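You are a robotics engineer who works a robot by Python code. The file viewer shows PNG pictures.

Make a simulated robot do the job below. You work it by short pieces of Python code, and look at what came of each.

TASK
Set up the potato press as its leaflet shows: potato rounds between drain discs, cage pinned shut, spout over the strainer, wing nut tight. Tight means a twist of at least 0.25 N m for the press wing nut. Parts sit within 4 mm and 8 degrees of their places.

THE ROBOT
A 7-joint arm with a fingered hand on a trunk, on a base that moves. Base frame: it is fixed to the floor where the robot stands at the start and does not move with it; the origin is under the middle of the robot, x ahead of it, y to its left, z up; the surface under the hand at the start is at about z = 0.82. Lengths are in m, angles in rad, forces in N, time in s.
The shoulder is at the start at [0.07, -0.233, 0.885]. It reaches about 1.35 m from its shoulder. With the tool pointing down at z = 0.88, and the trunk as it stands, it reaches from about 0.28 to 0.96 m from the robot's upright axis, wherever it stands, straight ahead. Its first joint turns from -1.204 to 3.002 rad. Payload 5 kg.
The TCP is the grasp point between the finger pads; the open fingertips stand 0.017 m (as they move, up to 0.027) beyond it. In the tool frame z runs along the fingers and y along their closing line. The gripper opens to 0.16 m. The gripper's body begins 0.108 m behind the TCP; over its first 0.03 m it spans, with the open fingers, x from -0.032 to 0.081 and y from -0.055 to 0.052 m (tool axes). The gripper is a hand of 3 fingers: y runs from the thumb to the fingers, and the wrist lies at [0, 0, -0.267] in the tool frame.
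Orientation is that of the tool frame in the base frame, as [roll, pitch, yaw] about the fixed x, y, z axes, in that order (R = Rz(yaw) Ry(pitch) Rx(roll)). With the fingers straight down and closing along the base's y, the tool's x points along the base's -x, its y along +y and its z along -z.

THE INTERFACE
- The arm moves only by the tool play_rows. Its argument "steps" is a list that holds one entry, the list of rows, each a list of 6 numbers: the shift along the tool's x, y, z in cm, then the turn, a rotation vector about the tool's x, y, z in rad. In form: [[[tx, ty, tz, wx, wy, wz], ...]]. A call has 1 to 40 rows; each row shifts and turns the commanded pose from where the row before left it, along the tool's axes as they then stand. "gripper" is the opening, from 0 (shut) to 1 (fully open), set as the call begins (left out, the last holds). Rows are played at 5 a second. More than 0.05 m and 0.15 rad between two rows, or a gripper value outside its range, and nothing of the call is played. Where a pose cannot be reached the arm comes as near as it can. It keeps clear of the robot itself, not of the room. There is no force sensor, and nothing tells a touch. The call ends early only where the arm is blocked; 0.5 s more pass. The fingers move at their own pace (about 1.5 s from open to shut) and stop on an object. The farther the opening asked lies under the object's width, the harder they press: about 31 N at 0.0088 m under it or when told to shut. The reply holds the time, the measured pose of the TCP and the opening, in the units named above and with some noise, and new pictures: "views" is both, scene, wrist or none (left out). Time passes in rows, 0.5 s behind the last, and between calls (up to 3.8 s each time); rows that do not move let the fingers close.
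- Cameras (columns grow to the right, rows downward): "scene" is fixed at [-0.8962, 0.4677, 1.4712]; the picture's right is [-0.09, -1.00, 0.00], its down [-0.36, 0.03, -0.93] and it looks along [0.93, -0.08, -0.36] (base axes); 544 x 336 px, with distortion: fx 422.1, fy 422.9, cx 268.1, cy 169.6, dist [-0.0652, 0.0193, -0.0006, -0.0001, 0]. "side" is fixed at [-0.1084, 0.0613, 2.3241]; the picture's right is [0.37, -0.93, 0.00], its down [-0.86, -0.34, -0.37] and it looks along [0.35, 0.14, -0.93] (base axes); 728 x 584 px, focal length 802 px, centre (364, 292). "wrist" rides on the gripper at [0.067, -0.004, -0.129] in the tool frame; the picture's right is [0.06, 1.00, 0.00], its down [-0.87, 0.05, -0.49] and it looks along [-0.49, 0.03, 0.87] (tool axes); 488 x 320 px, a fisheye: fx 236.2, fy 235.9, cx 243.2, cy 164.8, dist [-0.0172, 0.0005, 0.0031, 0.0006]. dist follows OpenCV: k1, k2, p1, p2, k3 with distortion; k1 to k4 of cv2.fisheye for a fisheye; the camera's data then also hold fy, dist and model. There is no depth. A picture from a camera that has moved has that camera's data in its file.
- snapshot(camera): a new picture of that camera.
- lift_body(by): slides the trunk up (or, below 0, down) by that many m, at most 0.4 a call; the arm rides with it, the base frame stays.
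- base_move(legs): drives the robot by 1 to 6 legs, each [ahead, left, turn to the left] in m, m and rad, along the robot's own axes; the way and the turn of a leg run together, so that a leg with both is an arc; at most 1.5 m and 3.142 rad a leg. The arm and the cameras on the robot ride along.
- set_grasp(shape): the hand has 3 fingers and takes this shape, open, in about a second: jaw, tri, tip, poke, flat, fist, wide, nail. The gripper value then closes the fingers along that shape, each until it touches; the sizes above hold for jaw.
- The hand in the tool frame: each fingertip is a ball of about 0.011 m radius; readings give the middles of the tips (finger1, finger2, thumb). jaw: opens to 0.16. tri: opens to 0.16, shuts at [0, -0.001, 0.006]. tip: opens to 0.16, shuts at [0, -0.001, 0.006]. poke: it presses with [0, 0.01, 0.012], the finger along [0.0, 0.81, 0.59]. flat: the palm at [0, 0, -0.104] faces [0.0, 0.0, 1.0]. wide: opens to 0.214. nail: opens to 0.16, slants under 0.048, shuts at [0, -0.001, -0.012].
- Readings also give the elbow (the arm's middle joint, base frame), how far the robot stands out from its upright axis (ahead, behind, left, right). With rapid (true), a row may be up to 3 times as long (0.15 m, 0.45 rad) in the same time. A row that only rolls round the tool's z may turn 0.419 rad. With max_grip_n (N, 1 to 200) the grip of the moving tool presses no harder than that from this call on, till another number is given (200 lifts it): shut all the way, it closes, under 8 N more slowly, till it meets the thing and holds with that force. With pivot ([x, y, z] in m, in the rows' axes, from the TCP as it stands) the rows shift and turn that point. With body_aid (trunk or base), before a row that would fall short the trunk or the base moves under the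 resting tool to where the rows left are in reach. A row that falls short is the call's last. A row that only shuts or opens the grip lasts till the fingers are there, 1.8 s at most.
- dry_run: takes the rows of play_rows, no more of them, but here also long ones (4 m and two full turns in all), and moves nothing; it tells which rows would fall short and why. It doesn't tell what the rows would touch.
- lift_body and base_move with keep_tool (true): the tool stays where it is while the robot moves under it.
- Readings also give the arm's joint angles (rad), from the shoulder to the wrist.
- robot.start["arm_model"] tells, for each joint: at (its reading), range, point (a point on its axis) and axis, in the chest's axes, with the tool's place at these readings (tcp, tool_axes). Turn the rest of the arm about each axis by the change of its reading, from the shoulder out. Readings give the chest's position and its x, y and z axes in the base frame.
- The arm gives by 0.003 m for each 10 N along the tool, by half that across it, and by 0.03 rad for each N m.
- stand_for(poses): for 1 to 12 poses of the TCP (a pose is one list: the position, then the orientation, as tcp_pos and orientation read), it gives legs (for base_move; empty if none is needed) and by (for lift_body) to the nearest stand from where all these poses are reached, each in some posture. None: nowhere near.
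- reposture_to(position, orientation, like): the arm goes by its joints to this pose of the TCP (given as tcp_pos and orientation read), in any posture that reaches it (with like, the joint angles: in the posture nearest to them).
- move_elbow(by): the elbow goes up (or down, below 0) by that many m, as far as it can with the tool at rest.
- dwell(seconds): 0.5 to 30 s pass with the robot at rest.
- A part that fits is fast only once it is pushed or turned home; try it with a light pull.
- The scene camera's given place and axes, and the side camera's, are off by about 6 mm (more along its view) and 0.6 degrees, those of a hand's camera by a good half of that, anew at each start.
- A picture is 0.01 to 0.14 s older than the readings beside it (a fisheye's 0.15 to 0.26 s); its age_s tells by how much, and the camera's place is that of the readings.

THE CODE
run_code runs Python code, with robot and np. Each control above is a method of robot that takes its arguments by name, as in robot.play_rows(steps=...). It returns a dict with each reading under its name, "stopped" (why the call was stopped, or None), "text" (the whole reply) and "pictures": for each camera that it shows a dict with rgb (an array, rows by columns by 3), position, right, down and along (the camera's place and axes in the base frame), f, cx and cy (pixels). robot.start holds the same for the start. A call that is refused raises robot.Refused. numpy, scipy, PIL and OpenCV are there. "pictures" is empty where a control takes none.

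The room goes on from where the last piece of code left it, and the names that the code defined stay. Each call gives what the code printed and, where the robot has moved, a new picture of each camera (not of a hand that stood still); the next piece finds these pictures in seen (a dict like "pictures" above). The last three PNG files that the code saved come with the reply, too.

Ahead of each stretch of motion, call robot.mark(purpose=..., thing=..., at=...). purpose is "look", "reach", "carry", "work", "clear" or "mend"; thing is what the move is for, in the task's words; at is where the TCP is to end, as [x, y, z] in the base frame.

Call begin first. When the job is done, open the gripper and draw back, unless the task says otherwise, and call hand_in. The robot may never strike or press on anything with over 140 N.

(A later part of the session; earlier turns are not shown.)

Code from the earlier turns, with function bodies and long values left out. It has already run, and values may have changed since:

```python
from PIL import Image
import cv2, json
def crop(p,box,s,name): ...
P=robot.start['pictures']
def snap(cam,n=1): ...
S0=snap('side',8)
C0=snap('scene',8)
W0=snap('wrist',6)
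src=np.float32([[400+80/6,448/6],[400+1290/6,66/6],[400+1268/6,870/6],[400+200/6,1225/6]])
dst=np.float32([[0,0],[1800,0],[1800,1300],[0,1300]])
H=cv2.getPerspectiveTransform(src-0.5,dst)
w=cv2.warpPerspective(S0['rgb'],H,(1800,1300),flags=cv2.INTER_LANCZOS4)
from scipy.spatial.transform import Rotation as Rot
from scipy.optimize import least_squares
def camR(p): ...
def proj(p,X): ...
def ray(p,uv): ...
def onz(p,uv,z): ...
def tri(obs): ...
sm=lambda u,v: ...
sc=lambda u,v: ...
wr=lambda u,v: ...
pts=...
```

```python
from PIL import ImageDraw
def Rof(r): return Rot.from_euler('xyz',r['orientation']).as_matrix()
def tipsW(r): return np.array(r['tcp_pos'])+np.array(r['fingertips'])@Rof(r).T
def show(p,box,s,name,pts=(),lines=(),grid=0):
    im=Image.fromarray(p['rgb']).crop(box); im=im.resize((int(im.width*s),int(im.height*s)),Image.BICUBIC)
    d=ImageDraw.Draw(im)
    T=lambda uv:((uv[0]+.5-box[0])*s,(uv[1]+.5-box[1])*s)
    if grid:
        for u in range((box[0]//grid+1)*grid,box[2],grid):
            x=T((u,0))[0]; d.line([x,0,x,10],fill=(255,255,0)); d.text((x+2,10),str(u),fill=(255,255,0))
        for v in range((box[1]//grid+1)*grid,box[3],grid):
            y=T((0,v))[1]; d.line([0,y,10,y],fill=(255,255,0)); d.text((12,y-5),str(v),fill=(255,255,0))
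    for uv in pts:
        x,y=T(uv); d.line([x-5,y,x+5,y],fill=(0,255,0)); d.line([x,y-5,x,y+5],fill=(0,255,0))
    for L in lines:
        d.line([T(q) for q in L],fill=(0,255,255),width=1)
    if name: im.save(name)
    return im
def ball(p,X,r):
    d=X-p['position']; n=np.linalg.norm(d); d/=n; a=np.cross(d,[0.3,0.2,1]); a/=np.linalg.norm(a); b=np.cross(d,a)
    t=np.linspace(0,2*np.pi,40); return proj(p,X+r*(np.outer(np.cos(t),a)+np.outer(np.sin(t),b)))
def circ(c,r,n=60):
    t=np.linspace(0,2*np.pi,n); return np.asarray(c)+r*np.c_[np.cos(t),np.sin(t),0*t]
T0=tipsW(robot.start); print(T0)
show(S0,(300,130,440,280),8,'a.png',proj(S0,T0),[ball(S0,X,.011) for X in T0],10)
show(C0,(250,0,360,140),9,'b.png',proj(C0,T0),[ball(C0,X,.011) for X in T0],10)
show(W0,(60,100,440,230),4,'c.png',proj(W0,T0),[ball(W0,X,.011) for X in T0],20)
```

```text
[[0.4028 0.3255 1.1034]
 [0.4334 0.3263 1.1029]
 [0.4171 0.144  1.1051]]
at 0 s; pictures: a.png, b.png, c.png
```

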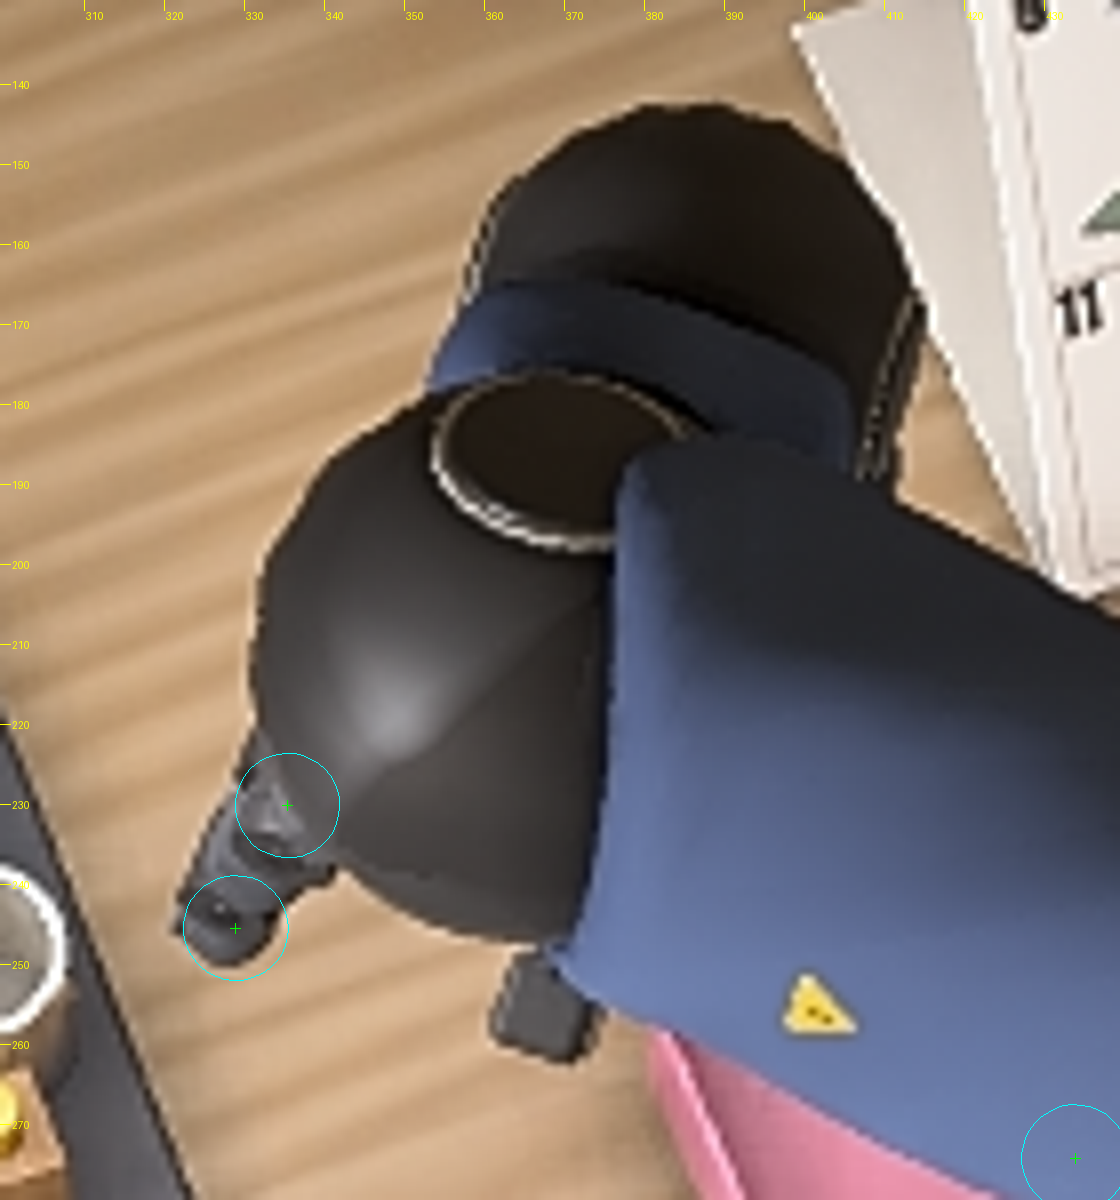

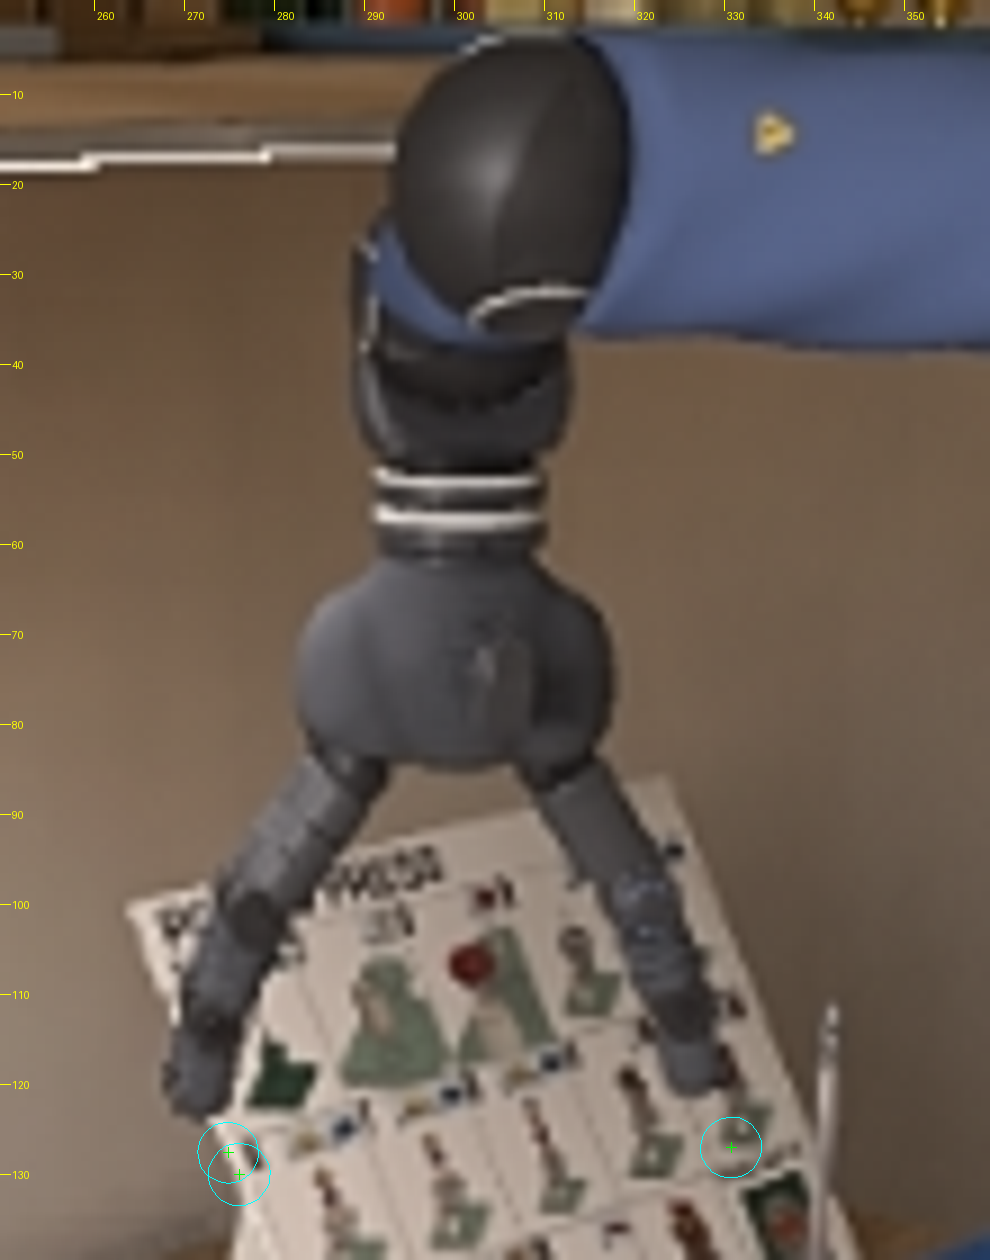

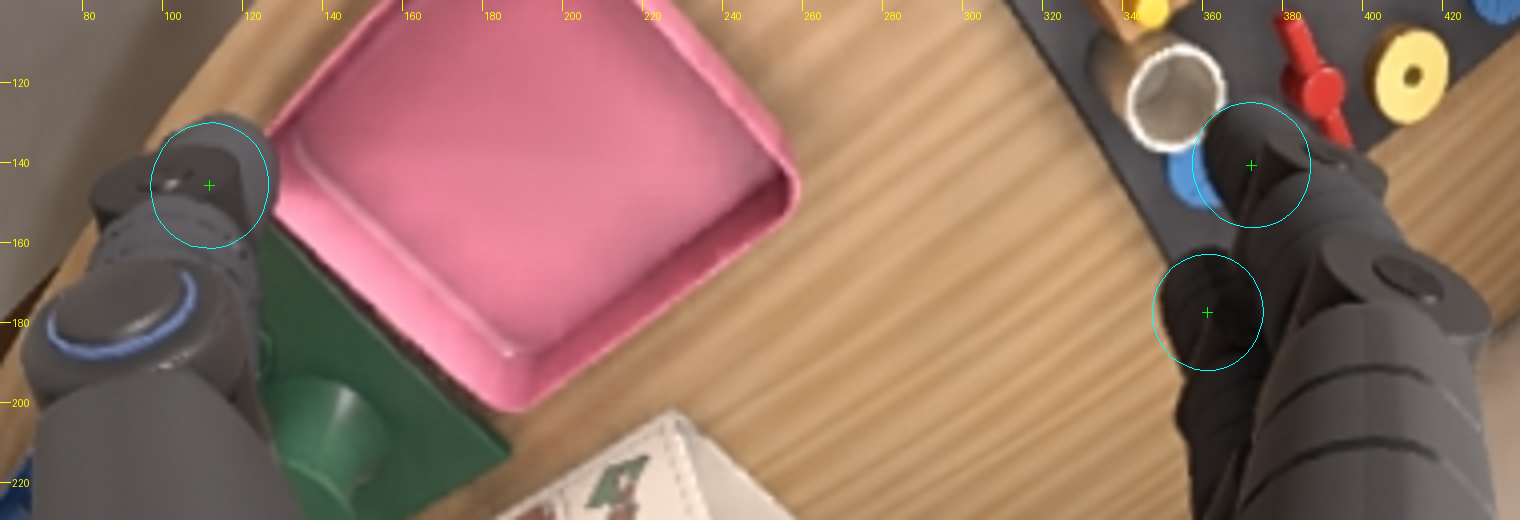

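```python
rs=[robot.snapshot(camera='wrist') for i in range(10)]
print(rs[0].keys())
print(np.array([r['pictures']['wrist']['position'] for r in rs]))
print(np.array([r['pictures']['wrist']['along'] for r in rs]))
print([np.abs(rs[0]['pictures']['wrist']['rgb'].astype(int)-r['pictures']['wrist']['rgb']).mean() for r in rs])
w=robot.start['pictures']['wrist']; R0=Rof(robot.start)
print(R0.T@(w['position']-robot.start['tcp_pos']), R0.T@camR(w))
print([m for m in dir(robot) if not m.startswith('_')])
```

```text
dict_keys(['stopped', 'text', 'taken', 'pictures'])
[[0.3515 0.2315 1.2393]
 [0.3515 0.2315 1.2393]
 [0.3515 0.2315 1.2393]
 [0.3515 0.2315 1.2393]
 [0.3515 0.2315 1.2393]
 [0.3515 0.2315 1.2393]
 [0.3515 0.2315 1.2393]
 [0.3515 0.2315 1.2393]
 [0.3515 0.2315 1.2393]
 [0.3515 0.2315 1.2393]]
[[ 0.4882  0.0324 -0.8721]
 [ 0.4882  0.0324 -0.8721]
 [ 0.4882  0.0324 -0.8721]
 [ 0.4882  0.0324 -0.8721]
 [ 0.4882  0.0324 -0.8721]
 [ 0.4882  0.0324 -0.8721]
 [ 0.4882  0.0324 -0.8721]
 [ 0.4882  0.0324 -0.8721]
 [ 0.4882  0.0324 -0.8721]
 [ 0.4882  0.0324 -0.8721]]
[np.float64(0.0), np.float64(3.3781378073770494), np.float64(5.494774590163934), np.float64(9.268604849726776), np.float64(3.4933807206284153), np.float64(1.332949112021858), np.float64(1.7165620730874316), np.float64(6.677960638661202), np.float64(6.677967042349727), np.float64(7.265864071038251)]
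[ 0.0665 -0.0044 -0.1292] [[ 0.063  -0.87   -0.4891]
 [ 0.998   0.0536  0.0332]
 [-0.0027 -0.4902  0.8716]]
['Refused', 'start']
at 0 s; pictures: none, as the robot has not moved
```

```python
CAL={'side':np.zeros(6),'scene':np.zeros(6),'wrist':np.zeros(6)}
def kind(p): return 'wrist' if p.get('model')=='fisheye' else ('scene' if p.get('model')=='radial' else 'side')
def cal(p,c=None,extra=None):
    if p.get('cal'): p=p['raw']
    c=CAL[kind(p)] if c is None else c
    if extra is not None: c=c+extra
    R=camR(p); q=dict(p); q['raw']=p; q['cal']=True
    q['position']=p['position']+R@c[:3]; R2=R@Rot.from_rotvec(c[3:]).as_matrix()
    q['right'],q['down'],q['along']=R2.T
    return q
VIEWS={'S':S0,'C':C0,'W0':W0}
OBS=[]
for k,(a,b,c) in pts.items():
    OBS+= [('S',k,a,.5),('C',k,b,.5)]
    if c is not None: OBS.append(('W0',k,c,.5))
FIX=[('C',T0[0],np.array([271.2,120.3]),1.),('C',T0[2],np.array([326.3,117.8]),1.),('S',T0[0],np.array([327.8,244.0]),1.5),
 ('W0',T0[2],np.array([114,143.5]),2.),('W0',T0[0],np.array([374.5,139.5]),2.),('W0',T0[1],np.array([363.5,175.5]),2.)]
LEVEL=[['y1','y2','y3','y4'],['b1','b2','b3','b4','b5'],['matc1','matc2','matc3','matc4'],['pin1','pin2'],['wl1','wl2'],['rl1','rl2']]
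VERT=[['rodtop','rodbot']]
PT={}
def BA(verbose=True):
    names=sorted({o[1] for o in OBS}); wv=sorted({o[0] for o in OBS+FIX if o[0][0]=='W'})
    for n in names:
        if n not in PT:
            ob=[(cal(VIEWS[v]),uv) for v,k,uv,s in OBS if k==n]
            PT[n]=tri(ob)[0] if len(ob)>1 else onz(ob[0][0],ob[0][1],0.83)
    ix={n:i for i,n in enumerate(names)}
    x0=np.r_[CAL['side'],CAL['scene'],CAL['wrist'],np.zeros(6*len(wv)),np.concatenate([PT[n] for n in names])]
    byv={}
    for v,k,uv,s in OBS: byv.setdefault(v,[]).append((ix[k],uv,s,k))
    byv={v:(np.array([a[0] for a in L]),np.array([a[1] for a in L]),np.array([a[2] for a in L]),[a[3] for a in L]) for v,L in byv.items()}
    def un(x):
        c={'side':x[:6],'scene':x[6:12],'wrist':x[12:18]}; ex={v:x[18+6*i:24+6*i] for i,v in enumerate(wv)}
        cams={v:cal(VIEWS[v],c[kind(VIEWS[v])],ex.get(v)) for v in set(byv)|{f[0] for f in FIX}}
        return c,ex,cams,x[18+6*len(wv):].reshape(-1,3)
    def f(x):
        c,ex,cams,X=un(x); r=[]
        for v,(I,UV,S,_) in byv.items(): r.append(((proj(cams[v],X[I])-UV)/S[:,None]).ravel())
        for v,Xf,uv,s in FIX: r.append((proj(cams[v],Xf)[0]-uv)/s)
        r+= [c['side']/np.array([.005,.005,.009,.01,.01,.01]),c['scene']/np.array([.005,.005,.009,.01,.01,.01]),c['wrist']/np.array([.003,.003,.004,.006,.006,.006])]
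        for v in wv: r.append(ex[v]/np.array([.0004,.0004,.0004,.0012,.0012,.0012]))
        for L in LEVEL:
            L=[n for n in L if n in ix]
            if len(L)>1: z=X[[ix[n] for n in L],2]; r.append((z-z.mean())/.0003)
        for L in VERT:
            L=[n for n in L if n in ix]
            if len(L)>1: z=X[[ix[n] for n in L],:2]; r.append(((z-z.mean(0))/.0002).ravel())
        r.append((X.ravel()-x0[18+6*len(wv):])/.2)
        return np.concatenate(r)
    s=least_squares(f,x0,loss='soft_l1',f_scale=1.5,x_scale=0.003)
    c,ex,cams,X=un(s.x)
    for k in c: CAL[k]=c[k].copy()
    for n in names: PT[n]=X[ix[n]].copy()
    global CAMS; CAMS=cams
    cov=np.linalg.inv(s.jac.T@s.jac); sd=np.sqrt(np.diag(cov)); global SD; SD={n:sd[18+6*len(wv):].reshape(-1,3)[ix[n]] for n in names}
    if verbose:
        for i,k in enumerate(CAL): print(k,CAL[k],'sd',sd[6*i:6*i+6])
        for v,(I,UV,S,K) in byv.items():
            e=proj(cams[v],X[I])-UV; print(v,'rms',np.sqrt((e**2).mean()).round(2),[(k,list(np.round(a,1))) for k,a,s_ in zip(K,e,S) if np.abs(a).max()>2.5*s_], ex.get(v,''))
        print('fix',[(v,np.round(proj(cams[v],Xf)[0]-uv,1).tolist()) for v,Xf,uv,s in FIX])
BA()
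for n in PT: print(n,PT[n],SD[n])
```

```text
side [ 0.0001 -0.0026  0.0079 -0.0039  0.0018  0.0002] sd [0.0042 0.0046 0.007  0.0033 0.0029 0.0036]
scene [ 0.0041  0.0044 -0.004  -0.0196  0.0074  0.0038] sd [0.0046 0.0043 0.0073 0.003  0.0033 0.0031]
wrist [-0.0014  0.0006 -0.0006 -0.0054 -0.0005  0.003 ] sd [0.0012 0.0012 0.0015 0.0051 0.0036 0.0038]
S rms 0.15 [] 
C rms 0.22 [] 
W0 rms 0.22 [] [-0.      0.     -0.     -0.0002 -0.      0.0001]
fix [('C', [0.3, 0.1]), ('C', [-0.2, -0.6]), ('S', [-0.6, -0.3]), ('W0', [0.1, 0.8]), ('W0', [-0.8, -1.0]), ('W0', [-0.7, -0.3])]
b1 [0.5036 0.485  0.8379] [0.0026 0.0021 0.0031]
b2 [0.3737 0.6563 0.8379] [0.0024 0.0028 0.0031]
b3 [0.2435 0.7495 0.8378] [0.0026 0.0033 0.0031]
b4 [0.192  0.676  0.8378] [0.0025 0.0029 0.0031]
b5 [0.1802 0.4457 0.8379] [0.0022 0.002  0.0031]
block [0.1086 0.6234 0.8612] [0.0026 0.0028 0.0033]
cup [0.4617 0.4266 0.8848] [0.0022 0.0018 0.0033]
matc1 [0.3073 0.2405 0.8273] [0.0018 0.0014 0.0031]
matc2 [0.0021 0.5751 0.8273] [0.0028 0.0027 0.0031]
matc3 [0.2781 0.8277 0.8273] [0.0029 0.0038 0.0031]
matc4 [0.5845 0.4923 0.8273] [0.0029 0.0023 0.0031]
nut [0.4553 0.5281 0.8538] [0.0025 0.0024 0.0036]
pan [0.2697 0.6108 0.8367] [0.0023 0.0026 0.0033]
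pin1 [0.3942 0.4379 0.8879] [0.0019 0.0018 0.0029]
pin2 [0.4238 0.4046 0.8879] [0.0019 0.0017 0.0029]
rl1 [0.1496 0.5835 0.9306] [0.0024 0.0025 0.0028]
rl2 [0.0842 0.5081 0.9306] [0.0024 0.0022 0.0028]
rodbot [0.7092 0.0096 0.9072] [0.0038 0.0021 0.004 ]
rodtop [0.7092 0.0096 1.0475] [0.0038 0.0021 0.0034]
str [0.3641 0.4929 0.8509] [0.002  0.0021 0.0032]
wl1 [0.3337 0.4141 0.9134] [0.0017 0.0016 0.0027]
wl2 [0.2515 0.3574 0.9135] [0.0019 0.0016 0.0027]
y1 [0.3452 0.3195 0.8449] [0.0018 0.0014 0.003 ]
y2 [0.2728 0.4595 0.8449] [0.0019 0.0019 0.0029]
y3 [0.4419 0.5965 0.8449] [0.0024 0.0025 0.003 ]
y4 [0.3278 0.7178 0.8449] [0.0025 0.0031 0.003 ]
at 0 s; pictures: none, as the robot has not moved
```

```python
def ortho(p,c,half,z,res=0.0005,name=None,yaw=0,tick=0.01,marks=(),circles=()):
    # top view, picture's up = +x (turned by yaw), left = +y
    hx,hy=(half,half) if np.isscalar(half) else half
    n=int(2*hx/res); m=int(2*hy/res)
    a=(n/2-np.arange(n)-.5)*res; b=(m/2-np.arange(m)-.5)*res
    A,B=np.meshgrid(a,b,indexing='ij'); cs,sn=np.cos(yaw),np.sin(yaw)
    X=np.c_[(c[0]+cs*A-sn*B).ravel(),(c[1]+sn*A+cs*B).ravel(),np.full(A.size,z)]
    uv=proj(p,X).astype(np.float32).reshape(n,m,2)
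    im=Image.fromarray(cv2.remap(p['rgb'],uv[...,0],uv[...,1],cv2.INTER_CUBIC)); d=ImageDraw.Draw(im)
    def T(q):
        dx,dy=q[0]-c[0],q[1]-c[1]; aa=cs*dx+sn*dy; bb=-sn*dx+cs*dy
        return (m/2-bb/res-.5,n/2-aa/res-.5)
    if tick:
        o=(c[0],c[1]) if yaw==0 else (0,0)
        for k in range(int((o[0]-hx)/tick)-1,int((o[0]+hx)/tick)+2):
            y=n/2-(k*tick-o[0])/res-.5; d.line([0,y,8,y],fill=(255,255,0)); d.text((10,y-5),f"{k*tick:.3f}",fill=(255,255,0))
        for k in range(int((o[1]-hy)/tick)-1,int((o[1]+hy)/tick)+2):
            x=m/2-(k*tick-o[1])/res-.5; d.line([x,0,x,8],fill=(255,255,0)); d.text((x-12,10),f"{k*tick:.3f}",fill=(255,255,0))
    for q in marks:
        x,y=T(q); d.line([x-6,y,x+6,y],fill=(0,255,0)); d.line([x,y-6,x,y+6],fill=(0,255,0))
    for q,r in circles:
        x,y=T(q); d.ellipse([x-r/res,y-r/res,x+r/res,y+r/res],outline=(0,255,255))
    if name: im.save(name)
    return im
S=cal(S0); C=cal(C0)
ortho(S,(0.45,0.3),(0.55,0.65),0.83,0.001,'a.png',tick=0.1)
show(C0,(0,0,544,336),3,'b.png',grid=20)
show(S0,(0,0,728,584),2,'c.png',grid=20)
```

```text
at 0 s; pictures: a.png, b.png, c.png
```

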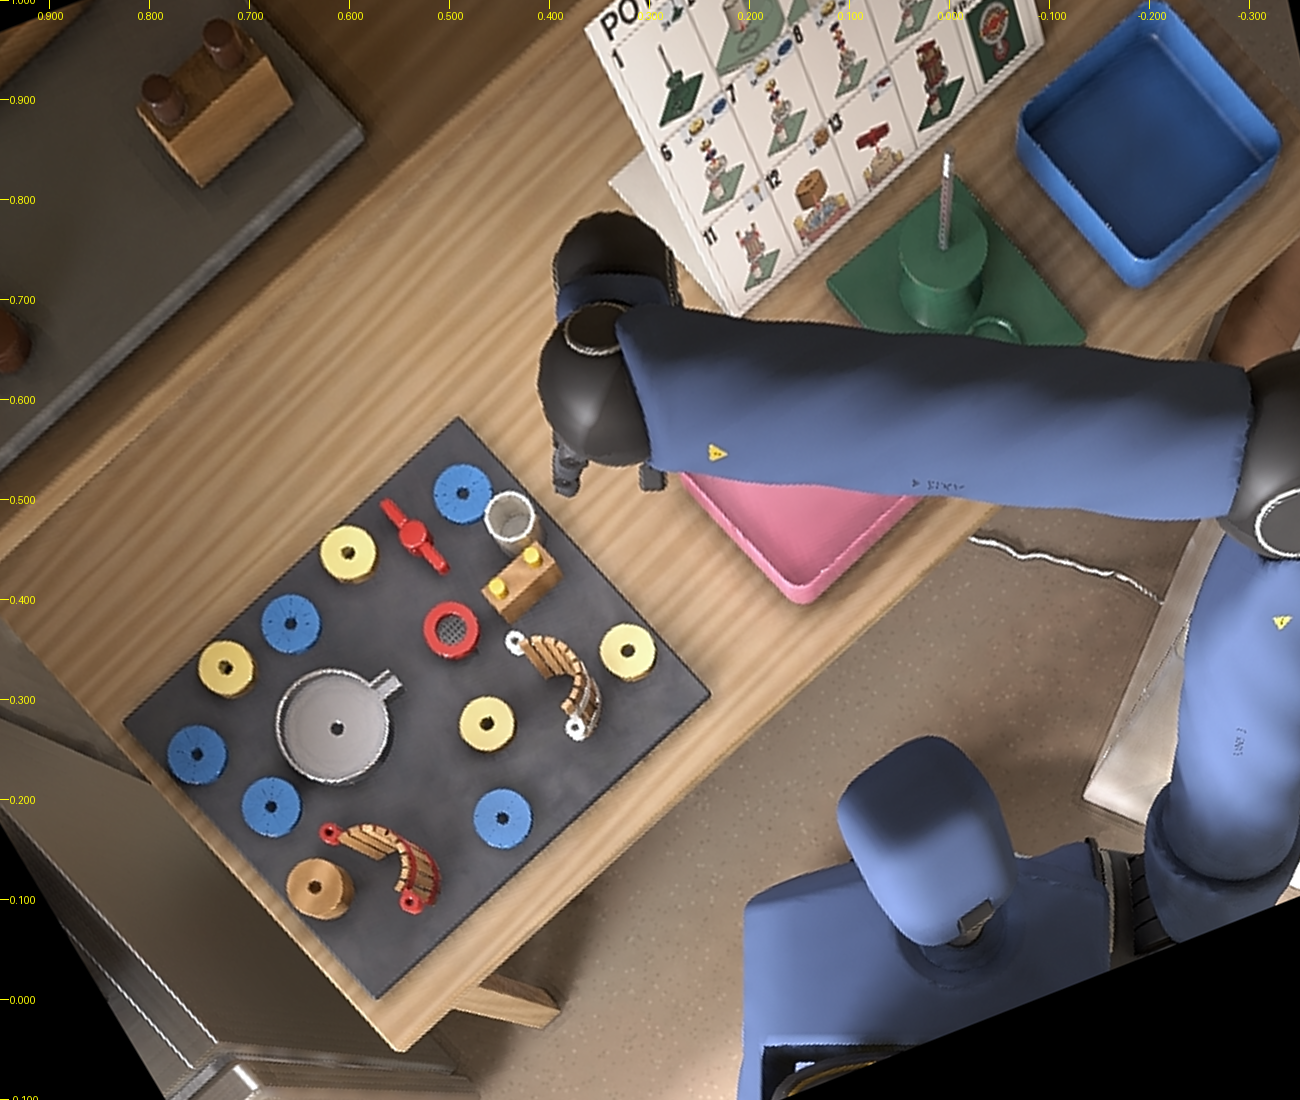

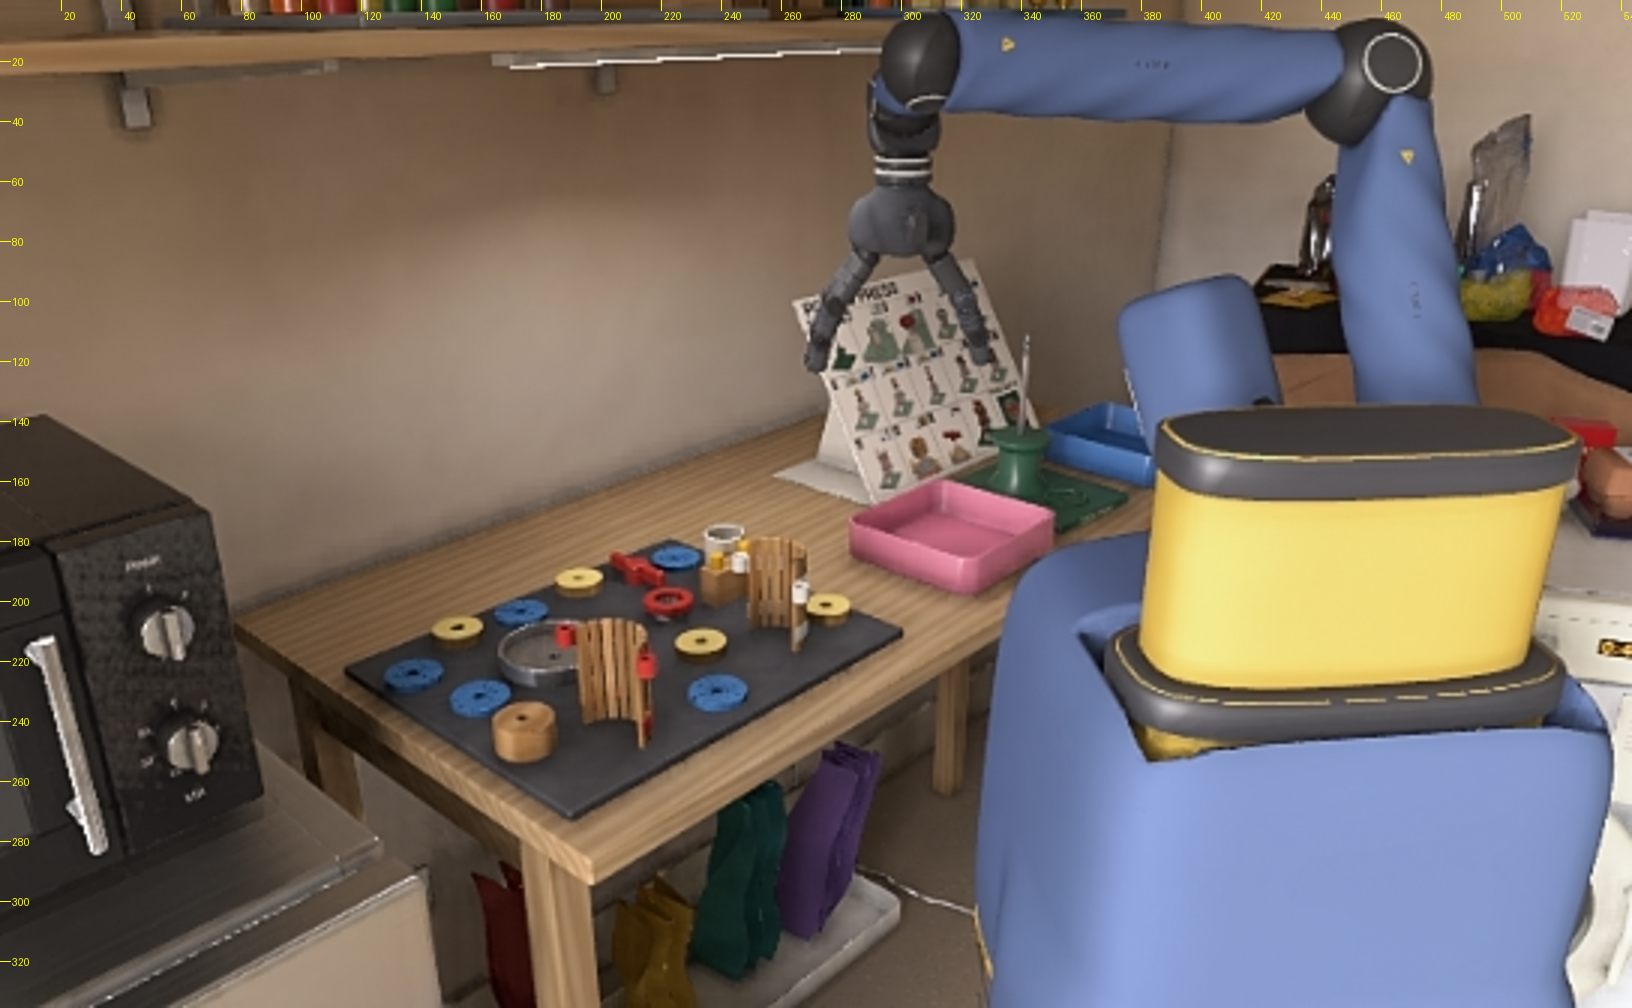

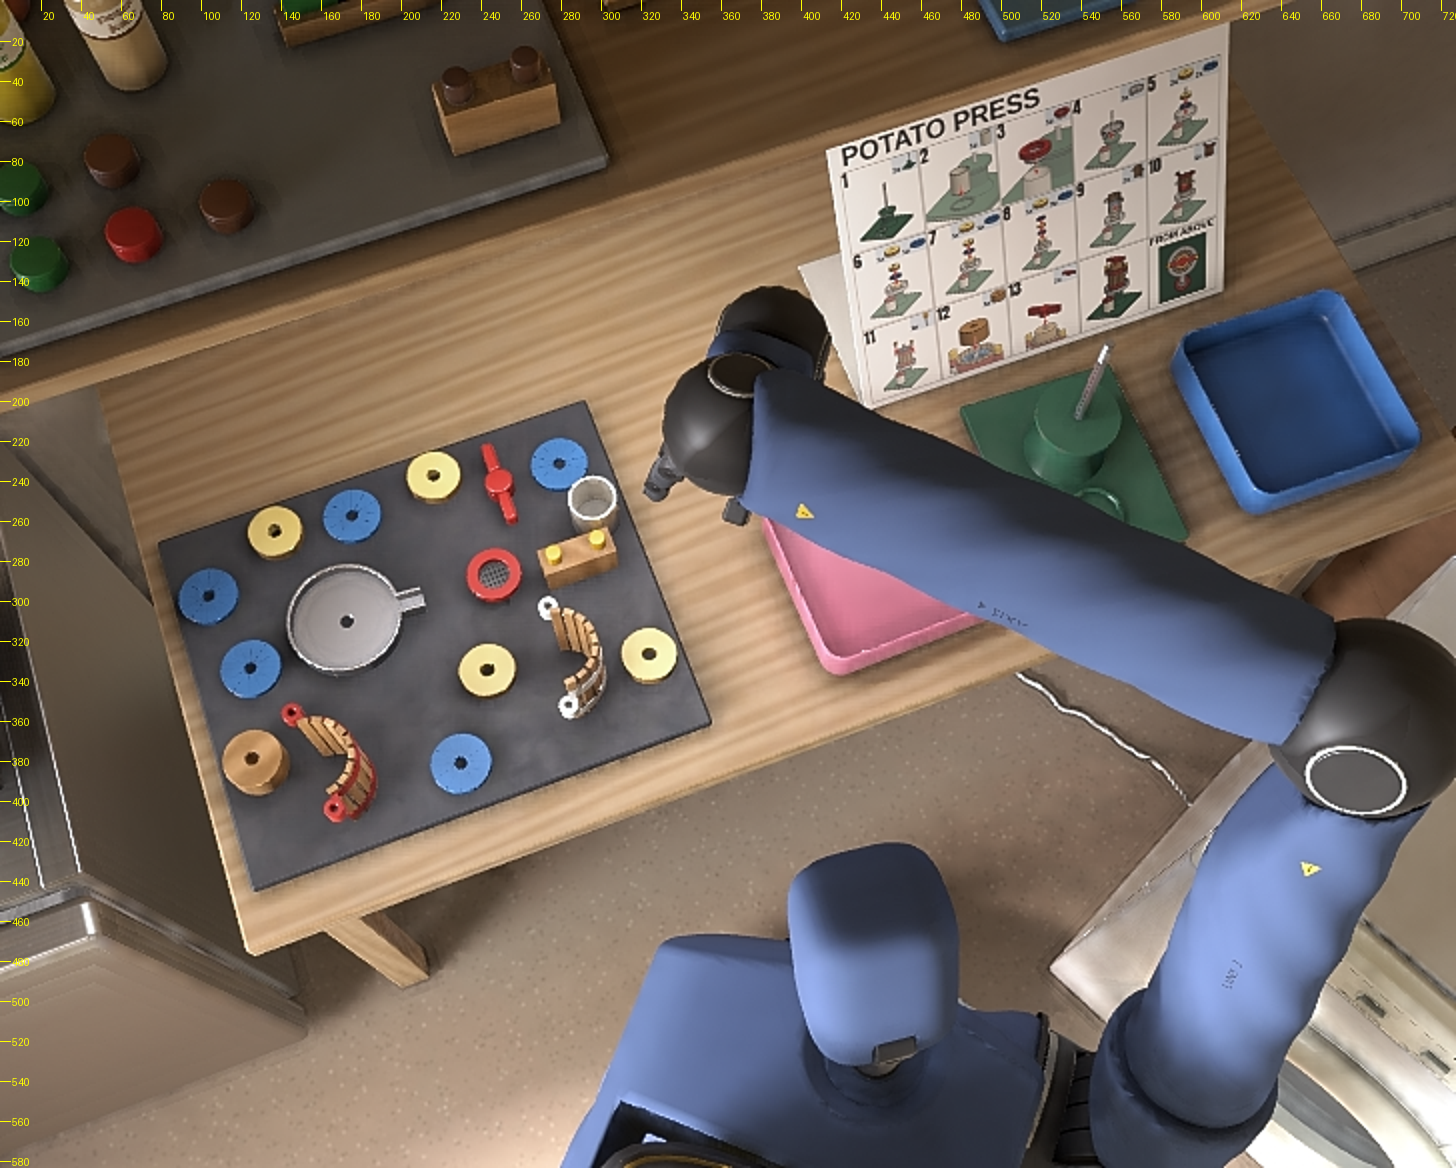

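```python
def plane(p,a,b):
    n=np.cross(ray(p,a)[0],ray(p,b)[0]); n/=np.linalg.norm(n); return n,n@p['position']
n1,d1=plane(S,(0,194),(400,68)); 
for nm,(a,b) in {'top':((0,14),(290,5.5)),'bot':((0,25),(290,13))}.items():
    if nm=='bot': n1,d1=plane(S,(0,204),(400,76))
    n2,d2=plane(C,a,b); t=np.cross(n1,n2); t/=np.linalg.norm(t)
    X=np.linalg.solve([n1,n2,t],[d1,d2,t@[0.5,0.3,1.4]]); print(nm,X,t)
print('leaf TL',tri([(S,(412.8,74.2)),(C,(263.5,99.5))]),'TR',tri([(S,(614.5,10.5)),(C,(323.5,86.5))]),'BL',tri([(S,(433,203.5)),(C,(290,166))]))
print('pink',tri([(S,(418,329)),(C,(322,186))]))
ux=PT['matc4']-PT['matc1']; print('mat axis',np.degrees(np.arctan2(ux[1],ux[0])), np.linalg.norm(ux), np.linalg.norm(PT['matc2']-PT['matc1']))
print('washer',tri([(S,(525,484)),(W0,(151,48))]))
AM=robot.start['arm_model']; q0=np.array(AM['at']); AX=np.array(AM['axis'],float); AX/=np.linalg.norm(AX,axis=1)[:,None]; PP=np.array(AM['point']); RG=np.array(AM['range'])
def fk(q,full=False):
    R=np.eye(3); t=np.zeros(3); J=[]
    for i in range(7):
        J.append((R@PP[i]+t,R@AX[i]))
        Ri=Rot.from_rotvec(AX[i]*(q[i]-q0[i])).as_matrix(); ti=PP[i]-Ri@PP[i]
        t=R@ti+t; R=R@Ri
    p=R@np.array(AM['tcp'])+t; Rt=R@np.array(AM['tool_axes']).T
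    return (p,Rt,J) if full else (p,Rt)
print(fk(robot.start['joint angles']))
def Rdown(yaw): # yaw=0: start orientation (tool x=-X, y=+Y)
    return Rot.from_euler('z',yaw).as_matrix()@np.diag([-1.,1,-1])
def eul(R): return Rot.from_matrix(R).as_euler('xyz').tolist()
for yaw in (0,0.74,1.57):
  poses=[list(PT[k][:2])+[0.84]+eul(Rdown(yaw)) for k in ['b1','b3','b4','b5','y4','y1','block']]+[[0.709,0.01,1.08]+eul(Rdown(yaw)),[0.709,0.01,0.91]+eul(Rdown(yaw))]
  print(yaw,robot.stand_for(poses=[[float(a) for a in p] for p in poses])['text'])
```

```text
top [0.4954 0.2958 1.4479] [ 0.6722 -0.7404 -0.0007]
bot [0.4981 0.2981 1.4249] [ 0.6772 -0.7358 -0.0051]
leaf TL (array([0.7902, 0.3158, 1.083 ]), [array([-0.7, -0.5]), array([0.4, 0.1])]) TR (array([1.0781, 0.0036, 1.0748]), [array([-0., -0.]), array([0., 0.])]) BL (array([0.6839, 0.2168, 0.8298]), [array([-0.9, -0.7]), array([0.6, 0.2])])
pink (array([0.3998, 0.1484, 0.8657]), [array([-0.6, -0.5]), array([0.4, 0.1])])
mat axis 42.24621936990158 0.37453192887014564 0.45284410529390207
washer (array([ 0.3654, -0.2399,  0.0377]), [array([-0.,  0.]), array([-0.,  0.])])
(array([0.412 , 0.238 , 0.2276]), array([[-1.    ,  0.0005,  0.0043],
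       [ 0.0005,  1.    , -0.002 ],
       [-0.0043, -0.002 , -1.    ]]))
0 legs: [[-0.075, 0.225, 0.0], [0.0, 0.0, 0.262]]
by: 0.0
0.74 legs: [[-0.075, 0.075, 0.0], [0.0, 0.0, 0.524]]
by: 0.1
1.57 legs: [[-0.075, 0.225, 0.0], [0.0, 0.0, 0.262]]
by: 0.0
at 0 s; pictures: scene, wrist, side
```

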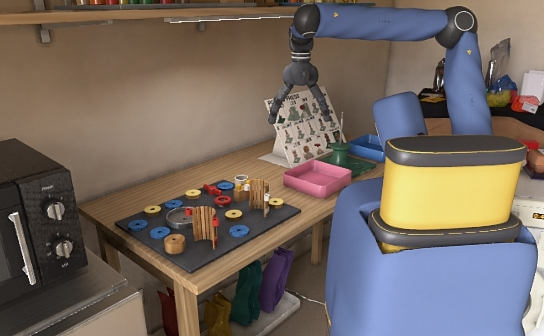

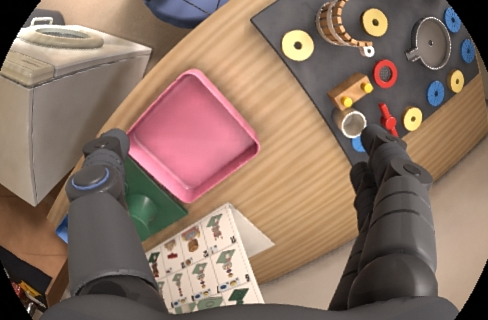

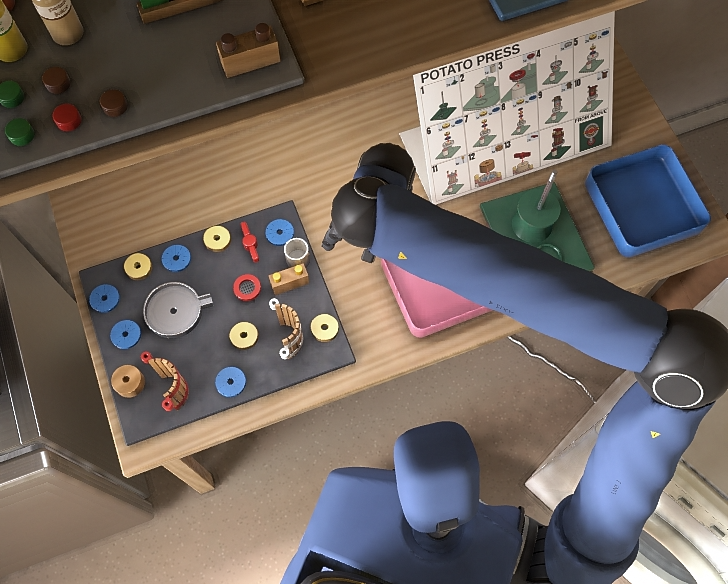

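```python
TH=np.radians(42.25); U=np.array([np.cos(TH),np.sin(TH),0]); V=np.array([-np.sin(TH),np.cos(TH),0]); Z=np.array([0,0,1.])
def ab(p): return np.array([p[0]*U[0]+p[1]*U[1],p[0]*V[0]+p[1]*V[1]])
def xy(a,b,z=0): return a*U+b*V+z*Z
for n in PT: print(n,ab(PT[n]),round(PT[n][2],4))
def rv(a,t):
    K=np.array([[0,-a[2],a[1]],[a[2],0,-a[0]],[-a[1],a[0],0]]); return np.eye(3)+np.sin(t)*K+(1-np.cos(t))*K@K
TA=np.array(AM['tool_axes']).T; TCP0=np.array(AM['tcp'])
def fk(q,full=False):
    R=np.eye(3); t=np.zeros(3); J=[]
    for i in range(7):
        J.append((R@PP[i]+t,R@AX[i])); Ri=rv(AX[i],q[i]-q0[i]); t=R@(PP[i]-Ri@PP[i])+t; R=R@Ri
    p=R@TCP0+t; Rt=R@TA
    return (p,Rt,J) if full else (p,Rt)
def ik(p,R,q,it=60,center=0.05):
    q=q.copy(); mid=RG.mean(1); hw=(RG[:,1]-RG[:,0])/2
    for k in range(it):
        a,Ra,J=fk(q,True); e=np.r_[p-a,0.3*Rot.from_matrix(R@Ra.T).as_rotvec()]
        Jm=np.array([np.r_[np.cross(ax,a-pt),0.3*ax] for pt,ax in J]).T
        Jp=Jm.T@np.linalg.inv(Jm@Jm.T+1e-5*np.eye(6)); s=(q-mid)/hw; g=-center*s**5*4; g[6]=0
        dq=Jp@e+(np.eye(7)-Jp@Jm)@g*(k<it-5); dq*=min(1,0.3/max(1e-9,np.abs(dq).max()))
        q=np.clip(q+dq,RG[:,0],RG[:,1])
    return q,np.linalg.norm(e)
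def tochest(p,R,base):
    Rb=Rot.from_euler('z',base[2]).as_matrix(); return Rb.T@(p-np.array([base[0],base[1],base[3]])),Rb.T@R
tg={'b3':(np.r_[PT['b3'][:2],.845],42),'b3hi':(np.r_[PT['b3'][:2],.97],42),'y4':(np.r_[PT['y4'][:2],.845],42),'block':(np.r_[PT['block'][:2],.86],42),'y1':(np.r_[PT['y1'][:2],.845],42),
 'white':(np.array([.29,.385,.91]),-55),'red':(np.array([.117,.546,.93]),139),'rodhi':(np.array([.709,.01,1.08]),42),'rodlo':(np.array([.709,.01,.93]),42),'ring':(xy(.46,-.47,.87),42)}
for base in [(0,0,np.radians(42),.884),(-.06,.06,np.radians(42),.884),(-.06,.06,np.radians(42),1.0),(-.06,.06,np.radians(42),1.15),(-.06,.06,np.radians(30),1.0),(-.06,.06,np.radians(55),1.0)]:
    print('base',np.round(base,2))
    for k,(p,yw) in tg.items():
        q,e=ik(*tochest(p,Rdown(np.radians(yw)),base),q0); _,_,J=fk(q,True); Rb=Rot.from_euler('z',base[2]).as_matrix()
        W=lambda x:Rb@x+[base[0],base[1],base[3]]
        el=W(J[3][0]); j5=W(J[4][0])
        print(' ',k,q.round(2),round(e,4),'elbow',ab(el).round(2),el[2].round(2),'j5',ab(j5).round(2),j5[2].round(2))
```

```text
b1 [0.6989 0.0204] 0.8379
b2 [0.7179 0.2346] 0.8379
b3 [0.6842 0.3911] 0.8378
b4 [0.5967 0.3713] 0.8378
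b5 [0.433  0.2087] 0.8379
block [0.4996 0.3884] 0.8612
cup [0.6286 0.0053] 0.8848
matc1 [ 0.3891 -0.0286] 0.8273
matc2 [0.3882 0.4243] 0.8273
matc3 [0.7624 0.4257] 0.8273
matc4 [ 0.7637 -0.0286] 0.8273
nut [0.6921 0.0848] 0.8538
pan [0.6103 0.2708] 0.8367
pin1 [0.5862 0.0591] 0.8879
pin2 [0.5857 0.0145] 0.8879
rl1 [0.503  0.3313] 0.9306
rl2 [0.404  0.3195] 0.9306
rodbot [ 0.5314 -0.4697] 0.9072
rodtop [ 0.5314 -0.4697] 1.0475
str [0.6009 0.12  ] 0.8509
wl1 [0.5254 0.0821] 0.9134
wl2 [0.4265 0.0954] 0.9135
y1 [0.4703 0.0044] 0.8449
y2 [0.5109 0.1567] 0.8449
y3 [0.7282 0.1444] 0.8449
y4 [0.7253 0.3109] 0.8449
base [0.   0.   0.73 0.88]
  b3 [ 2.36 -0.38 -2.04  1.15 -1.13  0.98  1.58] 0.0 elbow [0.44 0.01] 1.23 j5 [0.61 0.39] 1.16
  b3hi [ 2.57 -0.4  -2.24  1.05 -0.89  1.32  1.65] 0.032 elbow [0.36 0.01] 1.3 j5 [0.61 0.36] 1.28
  y4 [ 2.33 -0.25 -2.05  1.24 -1.16  0.91  1.5 ] 0.0 elbow [ 0.47 -0.06] 1.24 j5 [0.65 0.32] 1.17
  block [ 2.45 -0.27 -1.76  1.55 -1.09  0.85  1.95] 0.0 elbow [ 0.41 -0.05] 1.29 j5 [0.43 0.36] 1.19
  y1 [ 2.43  0.42 -1.75  2.26 -1.17  0.72  1.92] 0.0 elbow [ 0.41 -0.43] 1.28 j5 [ 0.41 -0.02] 1.18
  white [ 2.3   0.27 -1.49  2.06 -1.45  0.75  3.  ] 0.1678 elbow [ 0.47 -0.35] 1.26 j5 [0.41 0.07] 1.25
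  red [ 2.55 -0.13 -1.69  1.69 -1.1   0.92  0.3 ] 0.0 elbow [ 0.38 -0.12] 1.34 j5 [0.39 0.29] 1.25
  rodhi [ 2.97  0.66 -2.57  1.78 -1.47  0.99  0.38] 0.1477 elbow [ 0.17 -0.56] 1.33 j5 [ 0.54 -0.35] 1.37
  rodlo [ 2.97  0.9  -2.57  2.02 -1.47  0.76  0.68] 0.0533 elbow [ 0.16 -0.66] 1.24 j5 [ 0.5  -0.41] 1.26
  ring [ 2.97  1.09 -2.57  2.24 -1.47  0.69  0.8 ] 0.0828 elbow [ 0.14 -0.72] 1.16 j5 [ 0.45 -0.42] 1.17
base [-0.06  0.06  0.73  0.88]
  b3 [ 2.35 -0.21 -1.99  1.35 -1.15  0.87  1.58] 0.0 elbow [0.46 0.  ] 1.26 j5 [0.61 0.39] 1.17
  b3hi [ 2.54 -0.28 -2.12  1.2  -1.13  1.16  1.48] 0.0 elbow [0.38 0.04] 1.31 j5 [0.6 0.4] 1.27
  y4 [ 2.33 -0.1  -2.03  1.4  -1.17  0.84  1.49] 0.0 elbow [ 0.48 -0.06] 1.26 j5 [0.66 0.32] 1.17
  block [ 2.43 -0.11 -1.75  1.73 -1.1   0.8   1.96] 0.0 elbow [ 0.43 -0.05] 1.3 j5 [0.44 0.36] 1.19
  y1 [ 2.47  0.58 -1.8   2.33 -1.23  0.73  1.79] 0.0 elbow [ 0.37 -0.43] 1.26 j5 [ 0.41 -0.01] 1.18
  white [ 2.38  0.43 -1.57  2.16 -1.41  0.79  3.  ] 0.1466 elbow [ 0.43 -0.35] 1.27 j5 [0.41 0.08] 1.24
  red [ 2.53  0.02 -1.69  1.85 -1.12  0.89  0.3 ] 0.0 elbow [ 0.39 -0.12] 1.34 j5 [0.39 0.3 ] 1.26
  rodhi [ 2.97  0.7  -2.57  1.68 -1.47  0.93  0.18] 0.2149 elbow [ 0.17 -0.49] 1.32 j5 [ 0.55 -0.31] 1.4
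  rodlo [ 2.97  0.96 -2.57  1.91 -1.47  0.69  0.47] 0.1269 elbow [ 0.15 -0.6 ] 1.21 j5 [ 0.51 -0.39] 1.28
  ring [ 2.97  1.2  -2.57  2.12 -1.47  0.61  0.58] 0.1534 elbow [ 0.13 -0.66] 1.1 j5 [ 0.47 -0.41] 1.17
base [-0.06  0.06  0.73  1.  ]
  b3 [ 2.18 -0.19 -1.95  1.43 -1.15  0.66  1.65] 0.0 elbow [ 0.52 -0.01] 1.3 j5 [0.63 0.39] 1.19
  b3hi [ 2.36 -0.21 -1.99  1.34 -1.15  0.89  1.58] 0.0 elbow [0.45 0.  ] 1.38 j5 [0.61 0.39] 1.3
  y4 [ 2.17 -0.07 -1.99  1.48 -1.16  0.63  1.56] 0.0 elbow [ 0.53 -0.07] 1.3 j5 [0.67 0.31] 1.19
  block [ 2.27 -0.14 -1.78  1.81 -1.08  0.6   2.04] 0.0 elbow [ 0.49 -0.03] 1.35 j5 [0.45 0.36] 1.2
  y1 [ 2.29  0.56 -1.85  2.42 -1.18  0.48  1.88] 0.0 elbow [ 0.44 -0.42] 1.32 j5 [ 0.43 -0.01] 1.2
  white [ 2.23  0.42 -1.62  2.29 -1.32  0.59  3.  ] 0.1858 elbow [ 0.48 -0.34] 1.32 j5 [0.42 0.07] 1.25
  red [ 2.37 -0.01 -1.7   1.97 -1.08  0.68  0.41] 0.0 elbow [ 0.45 -0.11] 1.4 j5 [0.4 0.3] 1.27
  rodhi [ 2.97  0.91 -2.57  1.86 -1.47  0.74  0.42] 0.1397 elbow [ 0.15 -0.58] 1.35 j5 [ 0.52 -0.37] 1.42
  rodlo [ 2.97  1.12 -2.57  2.04 -1.47  0.52  0.6 ] 0.1132 elbow [ 0.14 -0.65] 1.25 j5 [ 0.49 -0.41] 1.32
  ring [ 2.73  1.43 -2.16  2.22 -1.47  0.45  0.66] 0.2277 elbow [ 0.12 -0.7 ] 1.1 j5 [ 0.41 -0.43] 1.26
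base [-0.06  0.06  0.73  1.15]
  b3 [ 1.94 -0.19 -1.95  1.45 -1.16  0.42  1.66] 0.0 elbow [ 0.57 -0.01] 1.34 j5 [0.65 0.39] 1.2
  b3hi [ 2.14 -0.19 -1.95  1.44 -1.15  0.62  1.66] 0.0 elbow [ 0.53 -0.01] 1.43 j5 [0.63 0.39] 1.31
  y4 [ 1.94 -0.07 -1.98  1.5  -1.16  0.4   1.58] 0.0 elbow [ 0.59 -0.08] 1.34 j5 [0.69 0.31] 1.2
  block [ 2.03 -0.19 -1.85  1.84 -1.09  0.34  2.05] 0.0 elbow [ 0.55 -0.01] 1.39 j5 [0.47 0.37] 1.22
  y1 [ 2.03  0.5  -1.96  2.45 -1.16  0.14  1.9 ] 0.0 elbow [ 0.52 -0.39] 1.37 j5 [0.46 0.  ] 1.21
  white [ 2.03  0.37 -1.76  2.36 -1.25  0.29  3.  ] 0.2062 elbow [ 0.55 -0.32] 1.38 j5 [0.45 0.08] 1.27
  red [ 2.16 -0.08 -1.78  2.04 -1.06  0.41  0.47] 0.0 elbow [ 0.53 -0.07] 1.46 j5 [0.42 0.3 ] 1.28
  rodhi [ 2.97  1.12 -2.57  2.04 -1.47  0.52  0.6 ] 0.1132 elbow [ 0.14 -0.65] 1.4 j5 [ 0.49 -0.41] 1.47
  rodlo [ 2.49  1.36 -2.28  2.11 -1.47  0.24  0.68] 0.0927 elbow [ 0.17 -0.69] 1.25 j5 [ 0.52 -0.45] 1.3
  ring [ 1.83  1.54 -1.6   2.26 -1.47  0.15  0.71] 0.1317 elbow [ 0.11 -0.71] 1.16 j5 [ 0.45 -0.46] 1.24
base [-0.06  0.06  0.52  1.  ]
  b3 [ 2.21 -0.4  -1.9   1.28 -1.14  0.73  1.55] 0.0125 elbow [0.47 0.  ] 1.29 j5 [0.63 0.38] 1.19
  b3hi [ 2.42 -0.4  -1.96  1.2  -1.1   0.98  1.51] 0.0226 elbow [0.4  0.02] 1.37 j5 [0.61 0.38] 1.3
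  y4 [ 2.18 -0.31 -1.94  1.33 -1.15  0.7   1.47] 0.0 elbow [ 0.48 -0.05] 1.29 j5 [0.66 0.32] 1.18
  block [ 2.31 -0.32 -1.71  1.71 -1.05  0.63  1.95] 0.0 elbow [ 0.44 -0.03] 1.35 j5 [0.45 0.37] 1.2
  y1 [ 2.26  0.36 -1.81  2.31 -1.13  0.48  1.78] 0.0 elbow [ 0.39 -0.4 ] 1.34 j5 [ 0.43 -0.  ] 1.2
  white [ 2.17  0.23 -1.54  2.18 -1.35  0.57  3.  ] 0.1512 elbow [ 0.44 -0.34] 1.31 j5 [0.42 0.08] 1.26
  red [ 2.41 -0.17 -1.63  1.87 -1.05  0.71  0.31] 0.0 elbow [ 0.4 -0.1] 1.41 j5 [0.4 0.3] 1.27
  rodhi [ 2.84  0.71 -2.56  1.78 -1.47  0.82  0.43] 0.0058 elbow [ 0.1  -0.53] 1.41 j5 [ 0.5  -0.41] 1.41
  rodlo [ 2.59  0.93 -2.35  1.95 -1.47  0.54  0.61] 0.0056 elbow [ 0.13 -0.62] 1.29 j5 [ 0.5  -0.43] 1.28
  ring [ 2.6   1.09 -2.35  2.14 -1.47  0.45  0.68] 0.0178 elbow [ 0.07 -0.67] 1.23 j5 [ 0.43 -0.44] 1.22
base [-0.06  0.06  0.96  1.  ]
  b3 [ 2.17  0.06 -2.01  1.59 -1.16  0.6   1.74] 0.0 elbow [ 0.57 -0.02] 1.31 j5 [0.63 0.38] 1.19
  b3hi [ 2.35  0.03 -2.05  1.5  -1.19  0.81  1.66] 0.0 elbow [ 0.51 -0.02] 1.38 j5 [0.62 0.39] 1.3
  y4 [ 2.17  0.19 -2.04  1.64 -1.19  0.57  1.65] 0.0 elbow [ 0.59 -0.09] 1.3 j5 [0.67 0.31] 1.19
  block [ 2.25  0.07 -1.84  1.93 -1.1   0.56  2.13] 0.0 elbow [ 0.54 -0.03] 1.35 j5 [0.46 0.36] 1.21
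  y1 [ 2.35  0.79 -1.89  2.51 -1.26  0.51  1.97] 0.0174 elbow [ 0.5  -0.42] 1.29 j5 [ 0.44 -0.01] 1.2
  white [ 2.34  0.63 -1.74  2.41 -1.29  0.63  3.  ] 0.2196 elbow [ 0.52 -0.34] 1.33 j5 [0.42 0.07] 1.25
  red [ 2.37  0.18 -1.76  2.07 -1.11  0.66  0.51] 0.0 elbow [ 0.51 -0.1 ] 1.4 j5 [0.41 0.29] 1.27
  rodhi [ 2.97  1.29 -2.38  1.9  -1.47  0.58  0.47] 0.3355 elbow [ 0.29 -0.63] 1.17 j5 [ 0.58 -0.39] 1.36
  rodlo [ 2.77  1.53 -1.4   2.26 -1.47  0.71  0.42] 0.5922 elbow [ 0.25 -0.67] 1.06 j5 [ 0.26 -0.41] 1.39
  ring [ 0.52  2.34 -0.58  2.29 -1.17  0.53  0.64] 0.0 elbow [ 0.05 -0.57] 1.34 j5 [ 0.43 -0.43] 1.22
at 0 s; pictures: none, as the robot has not moved
```

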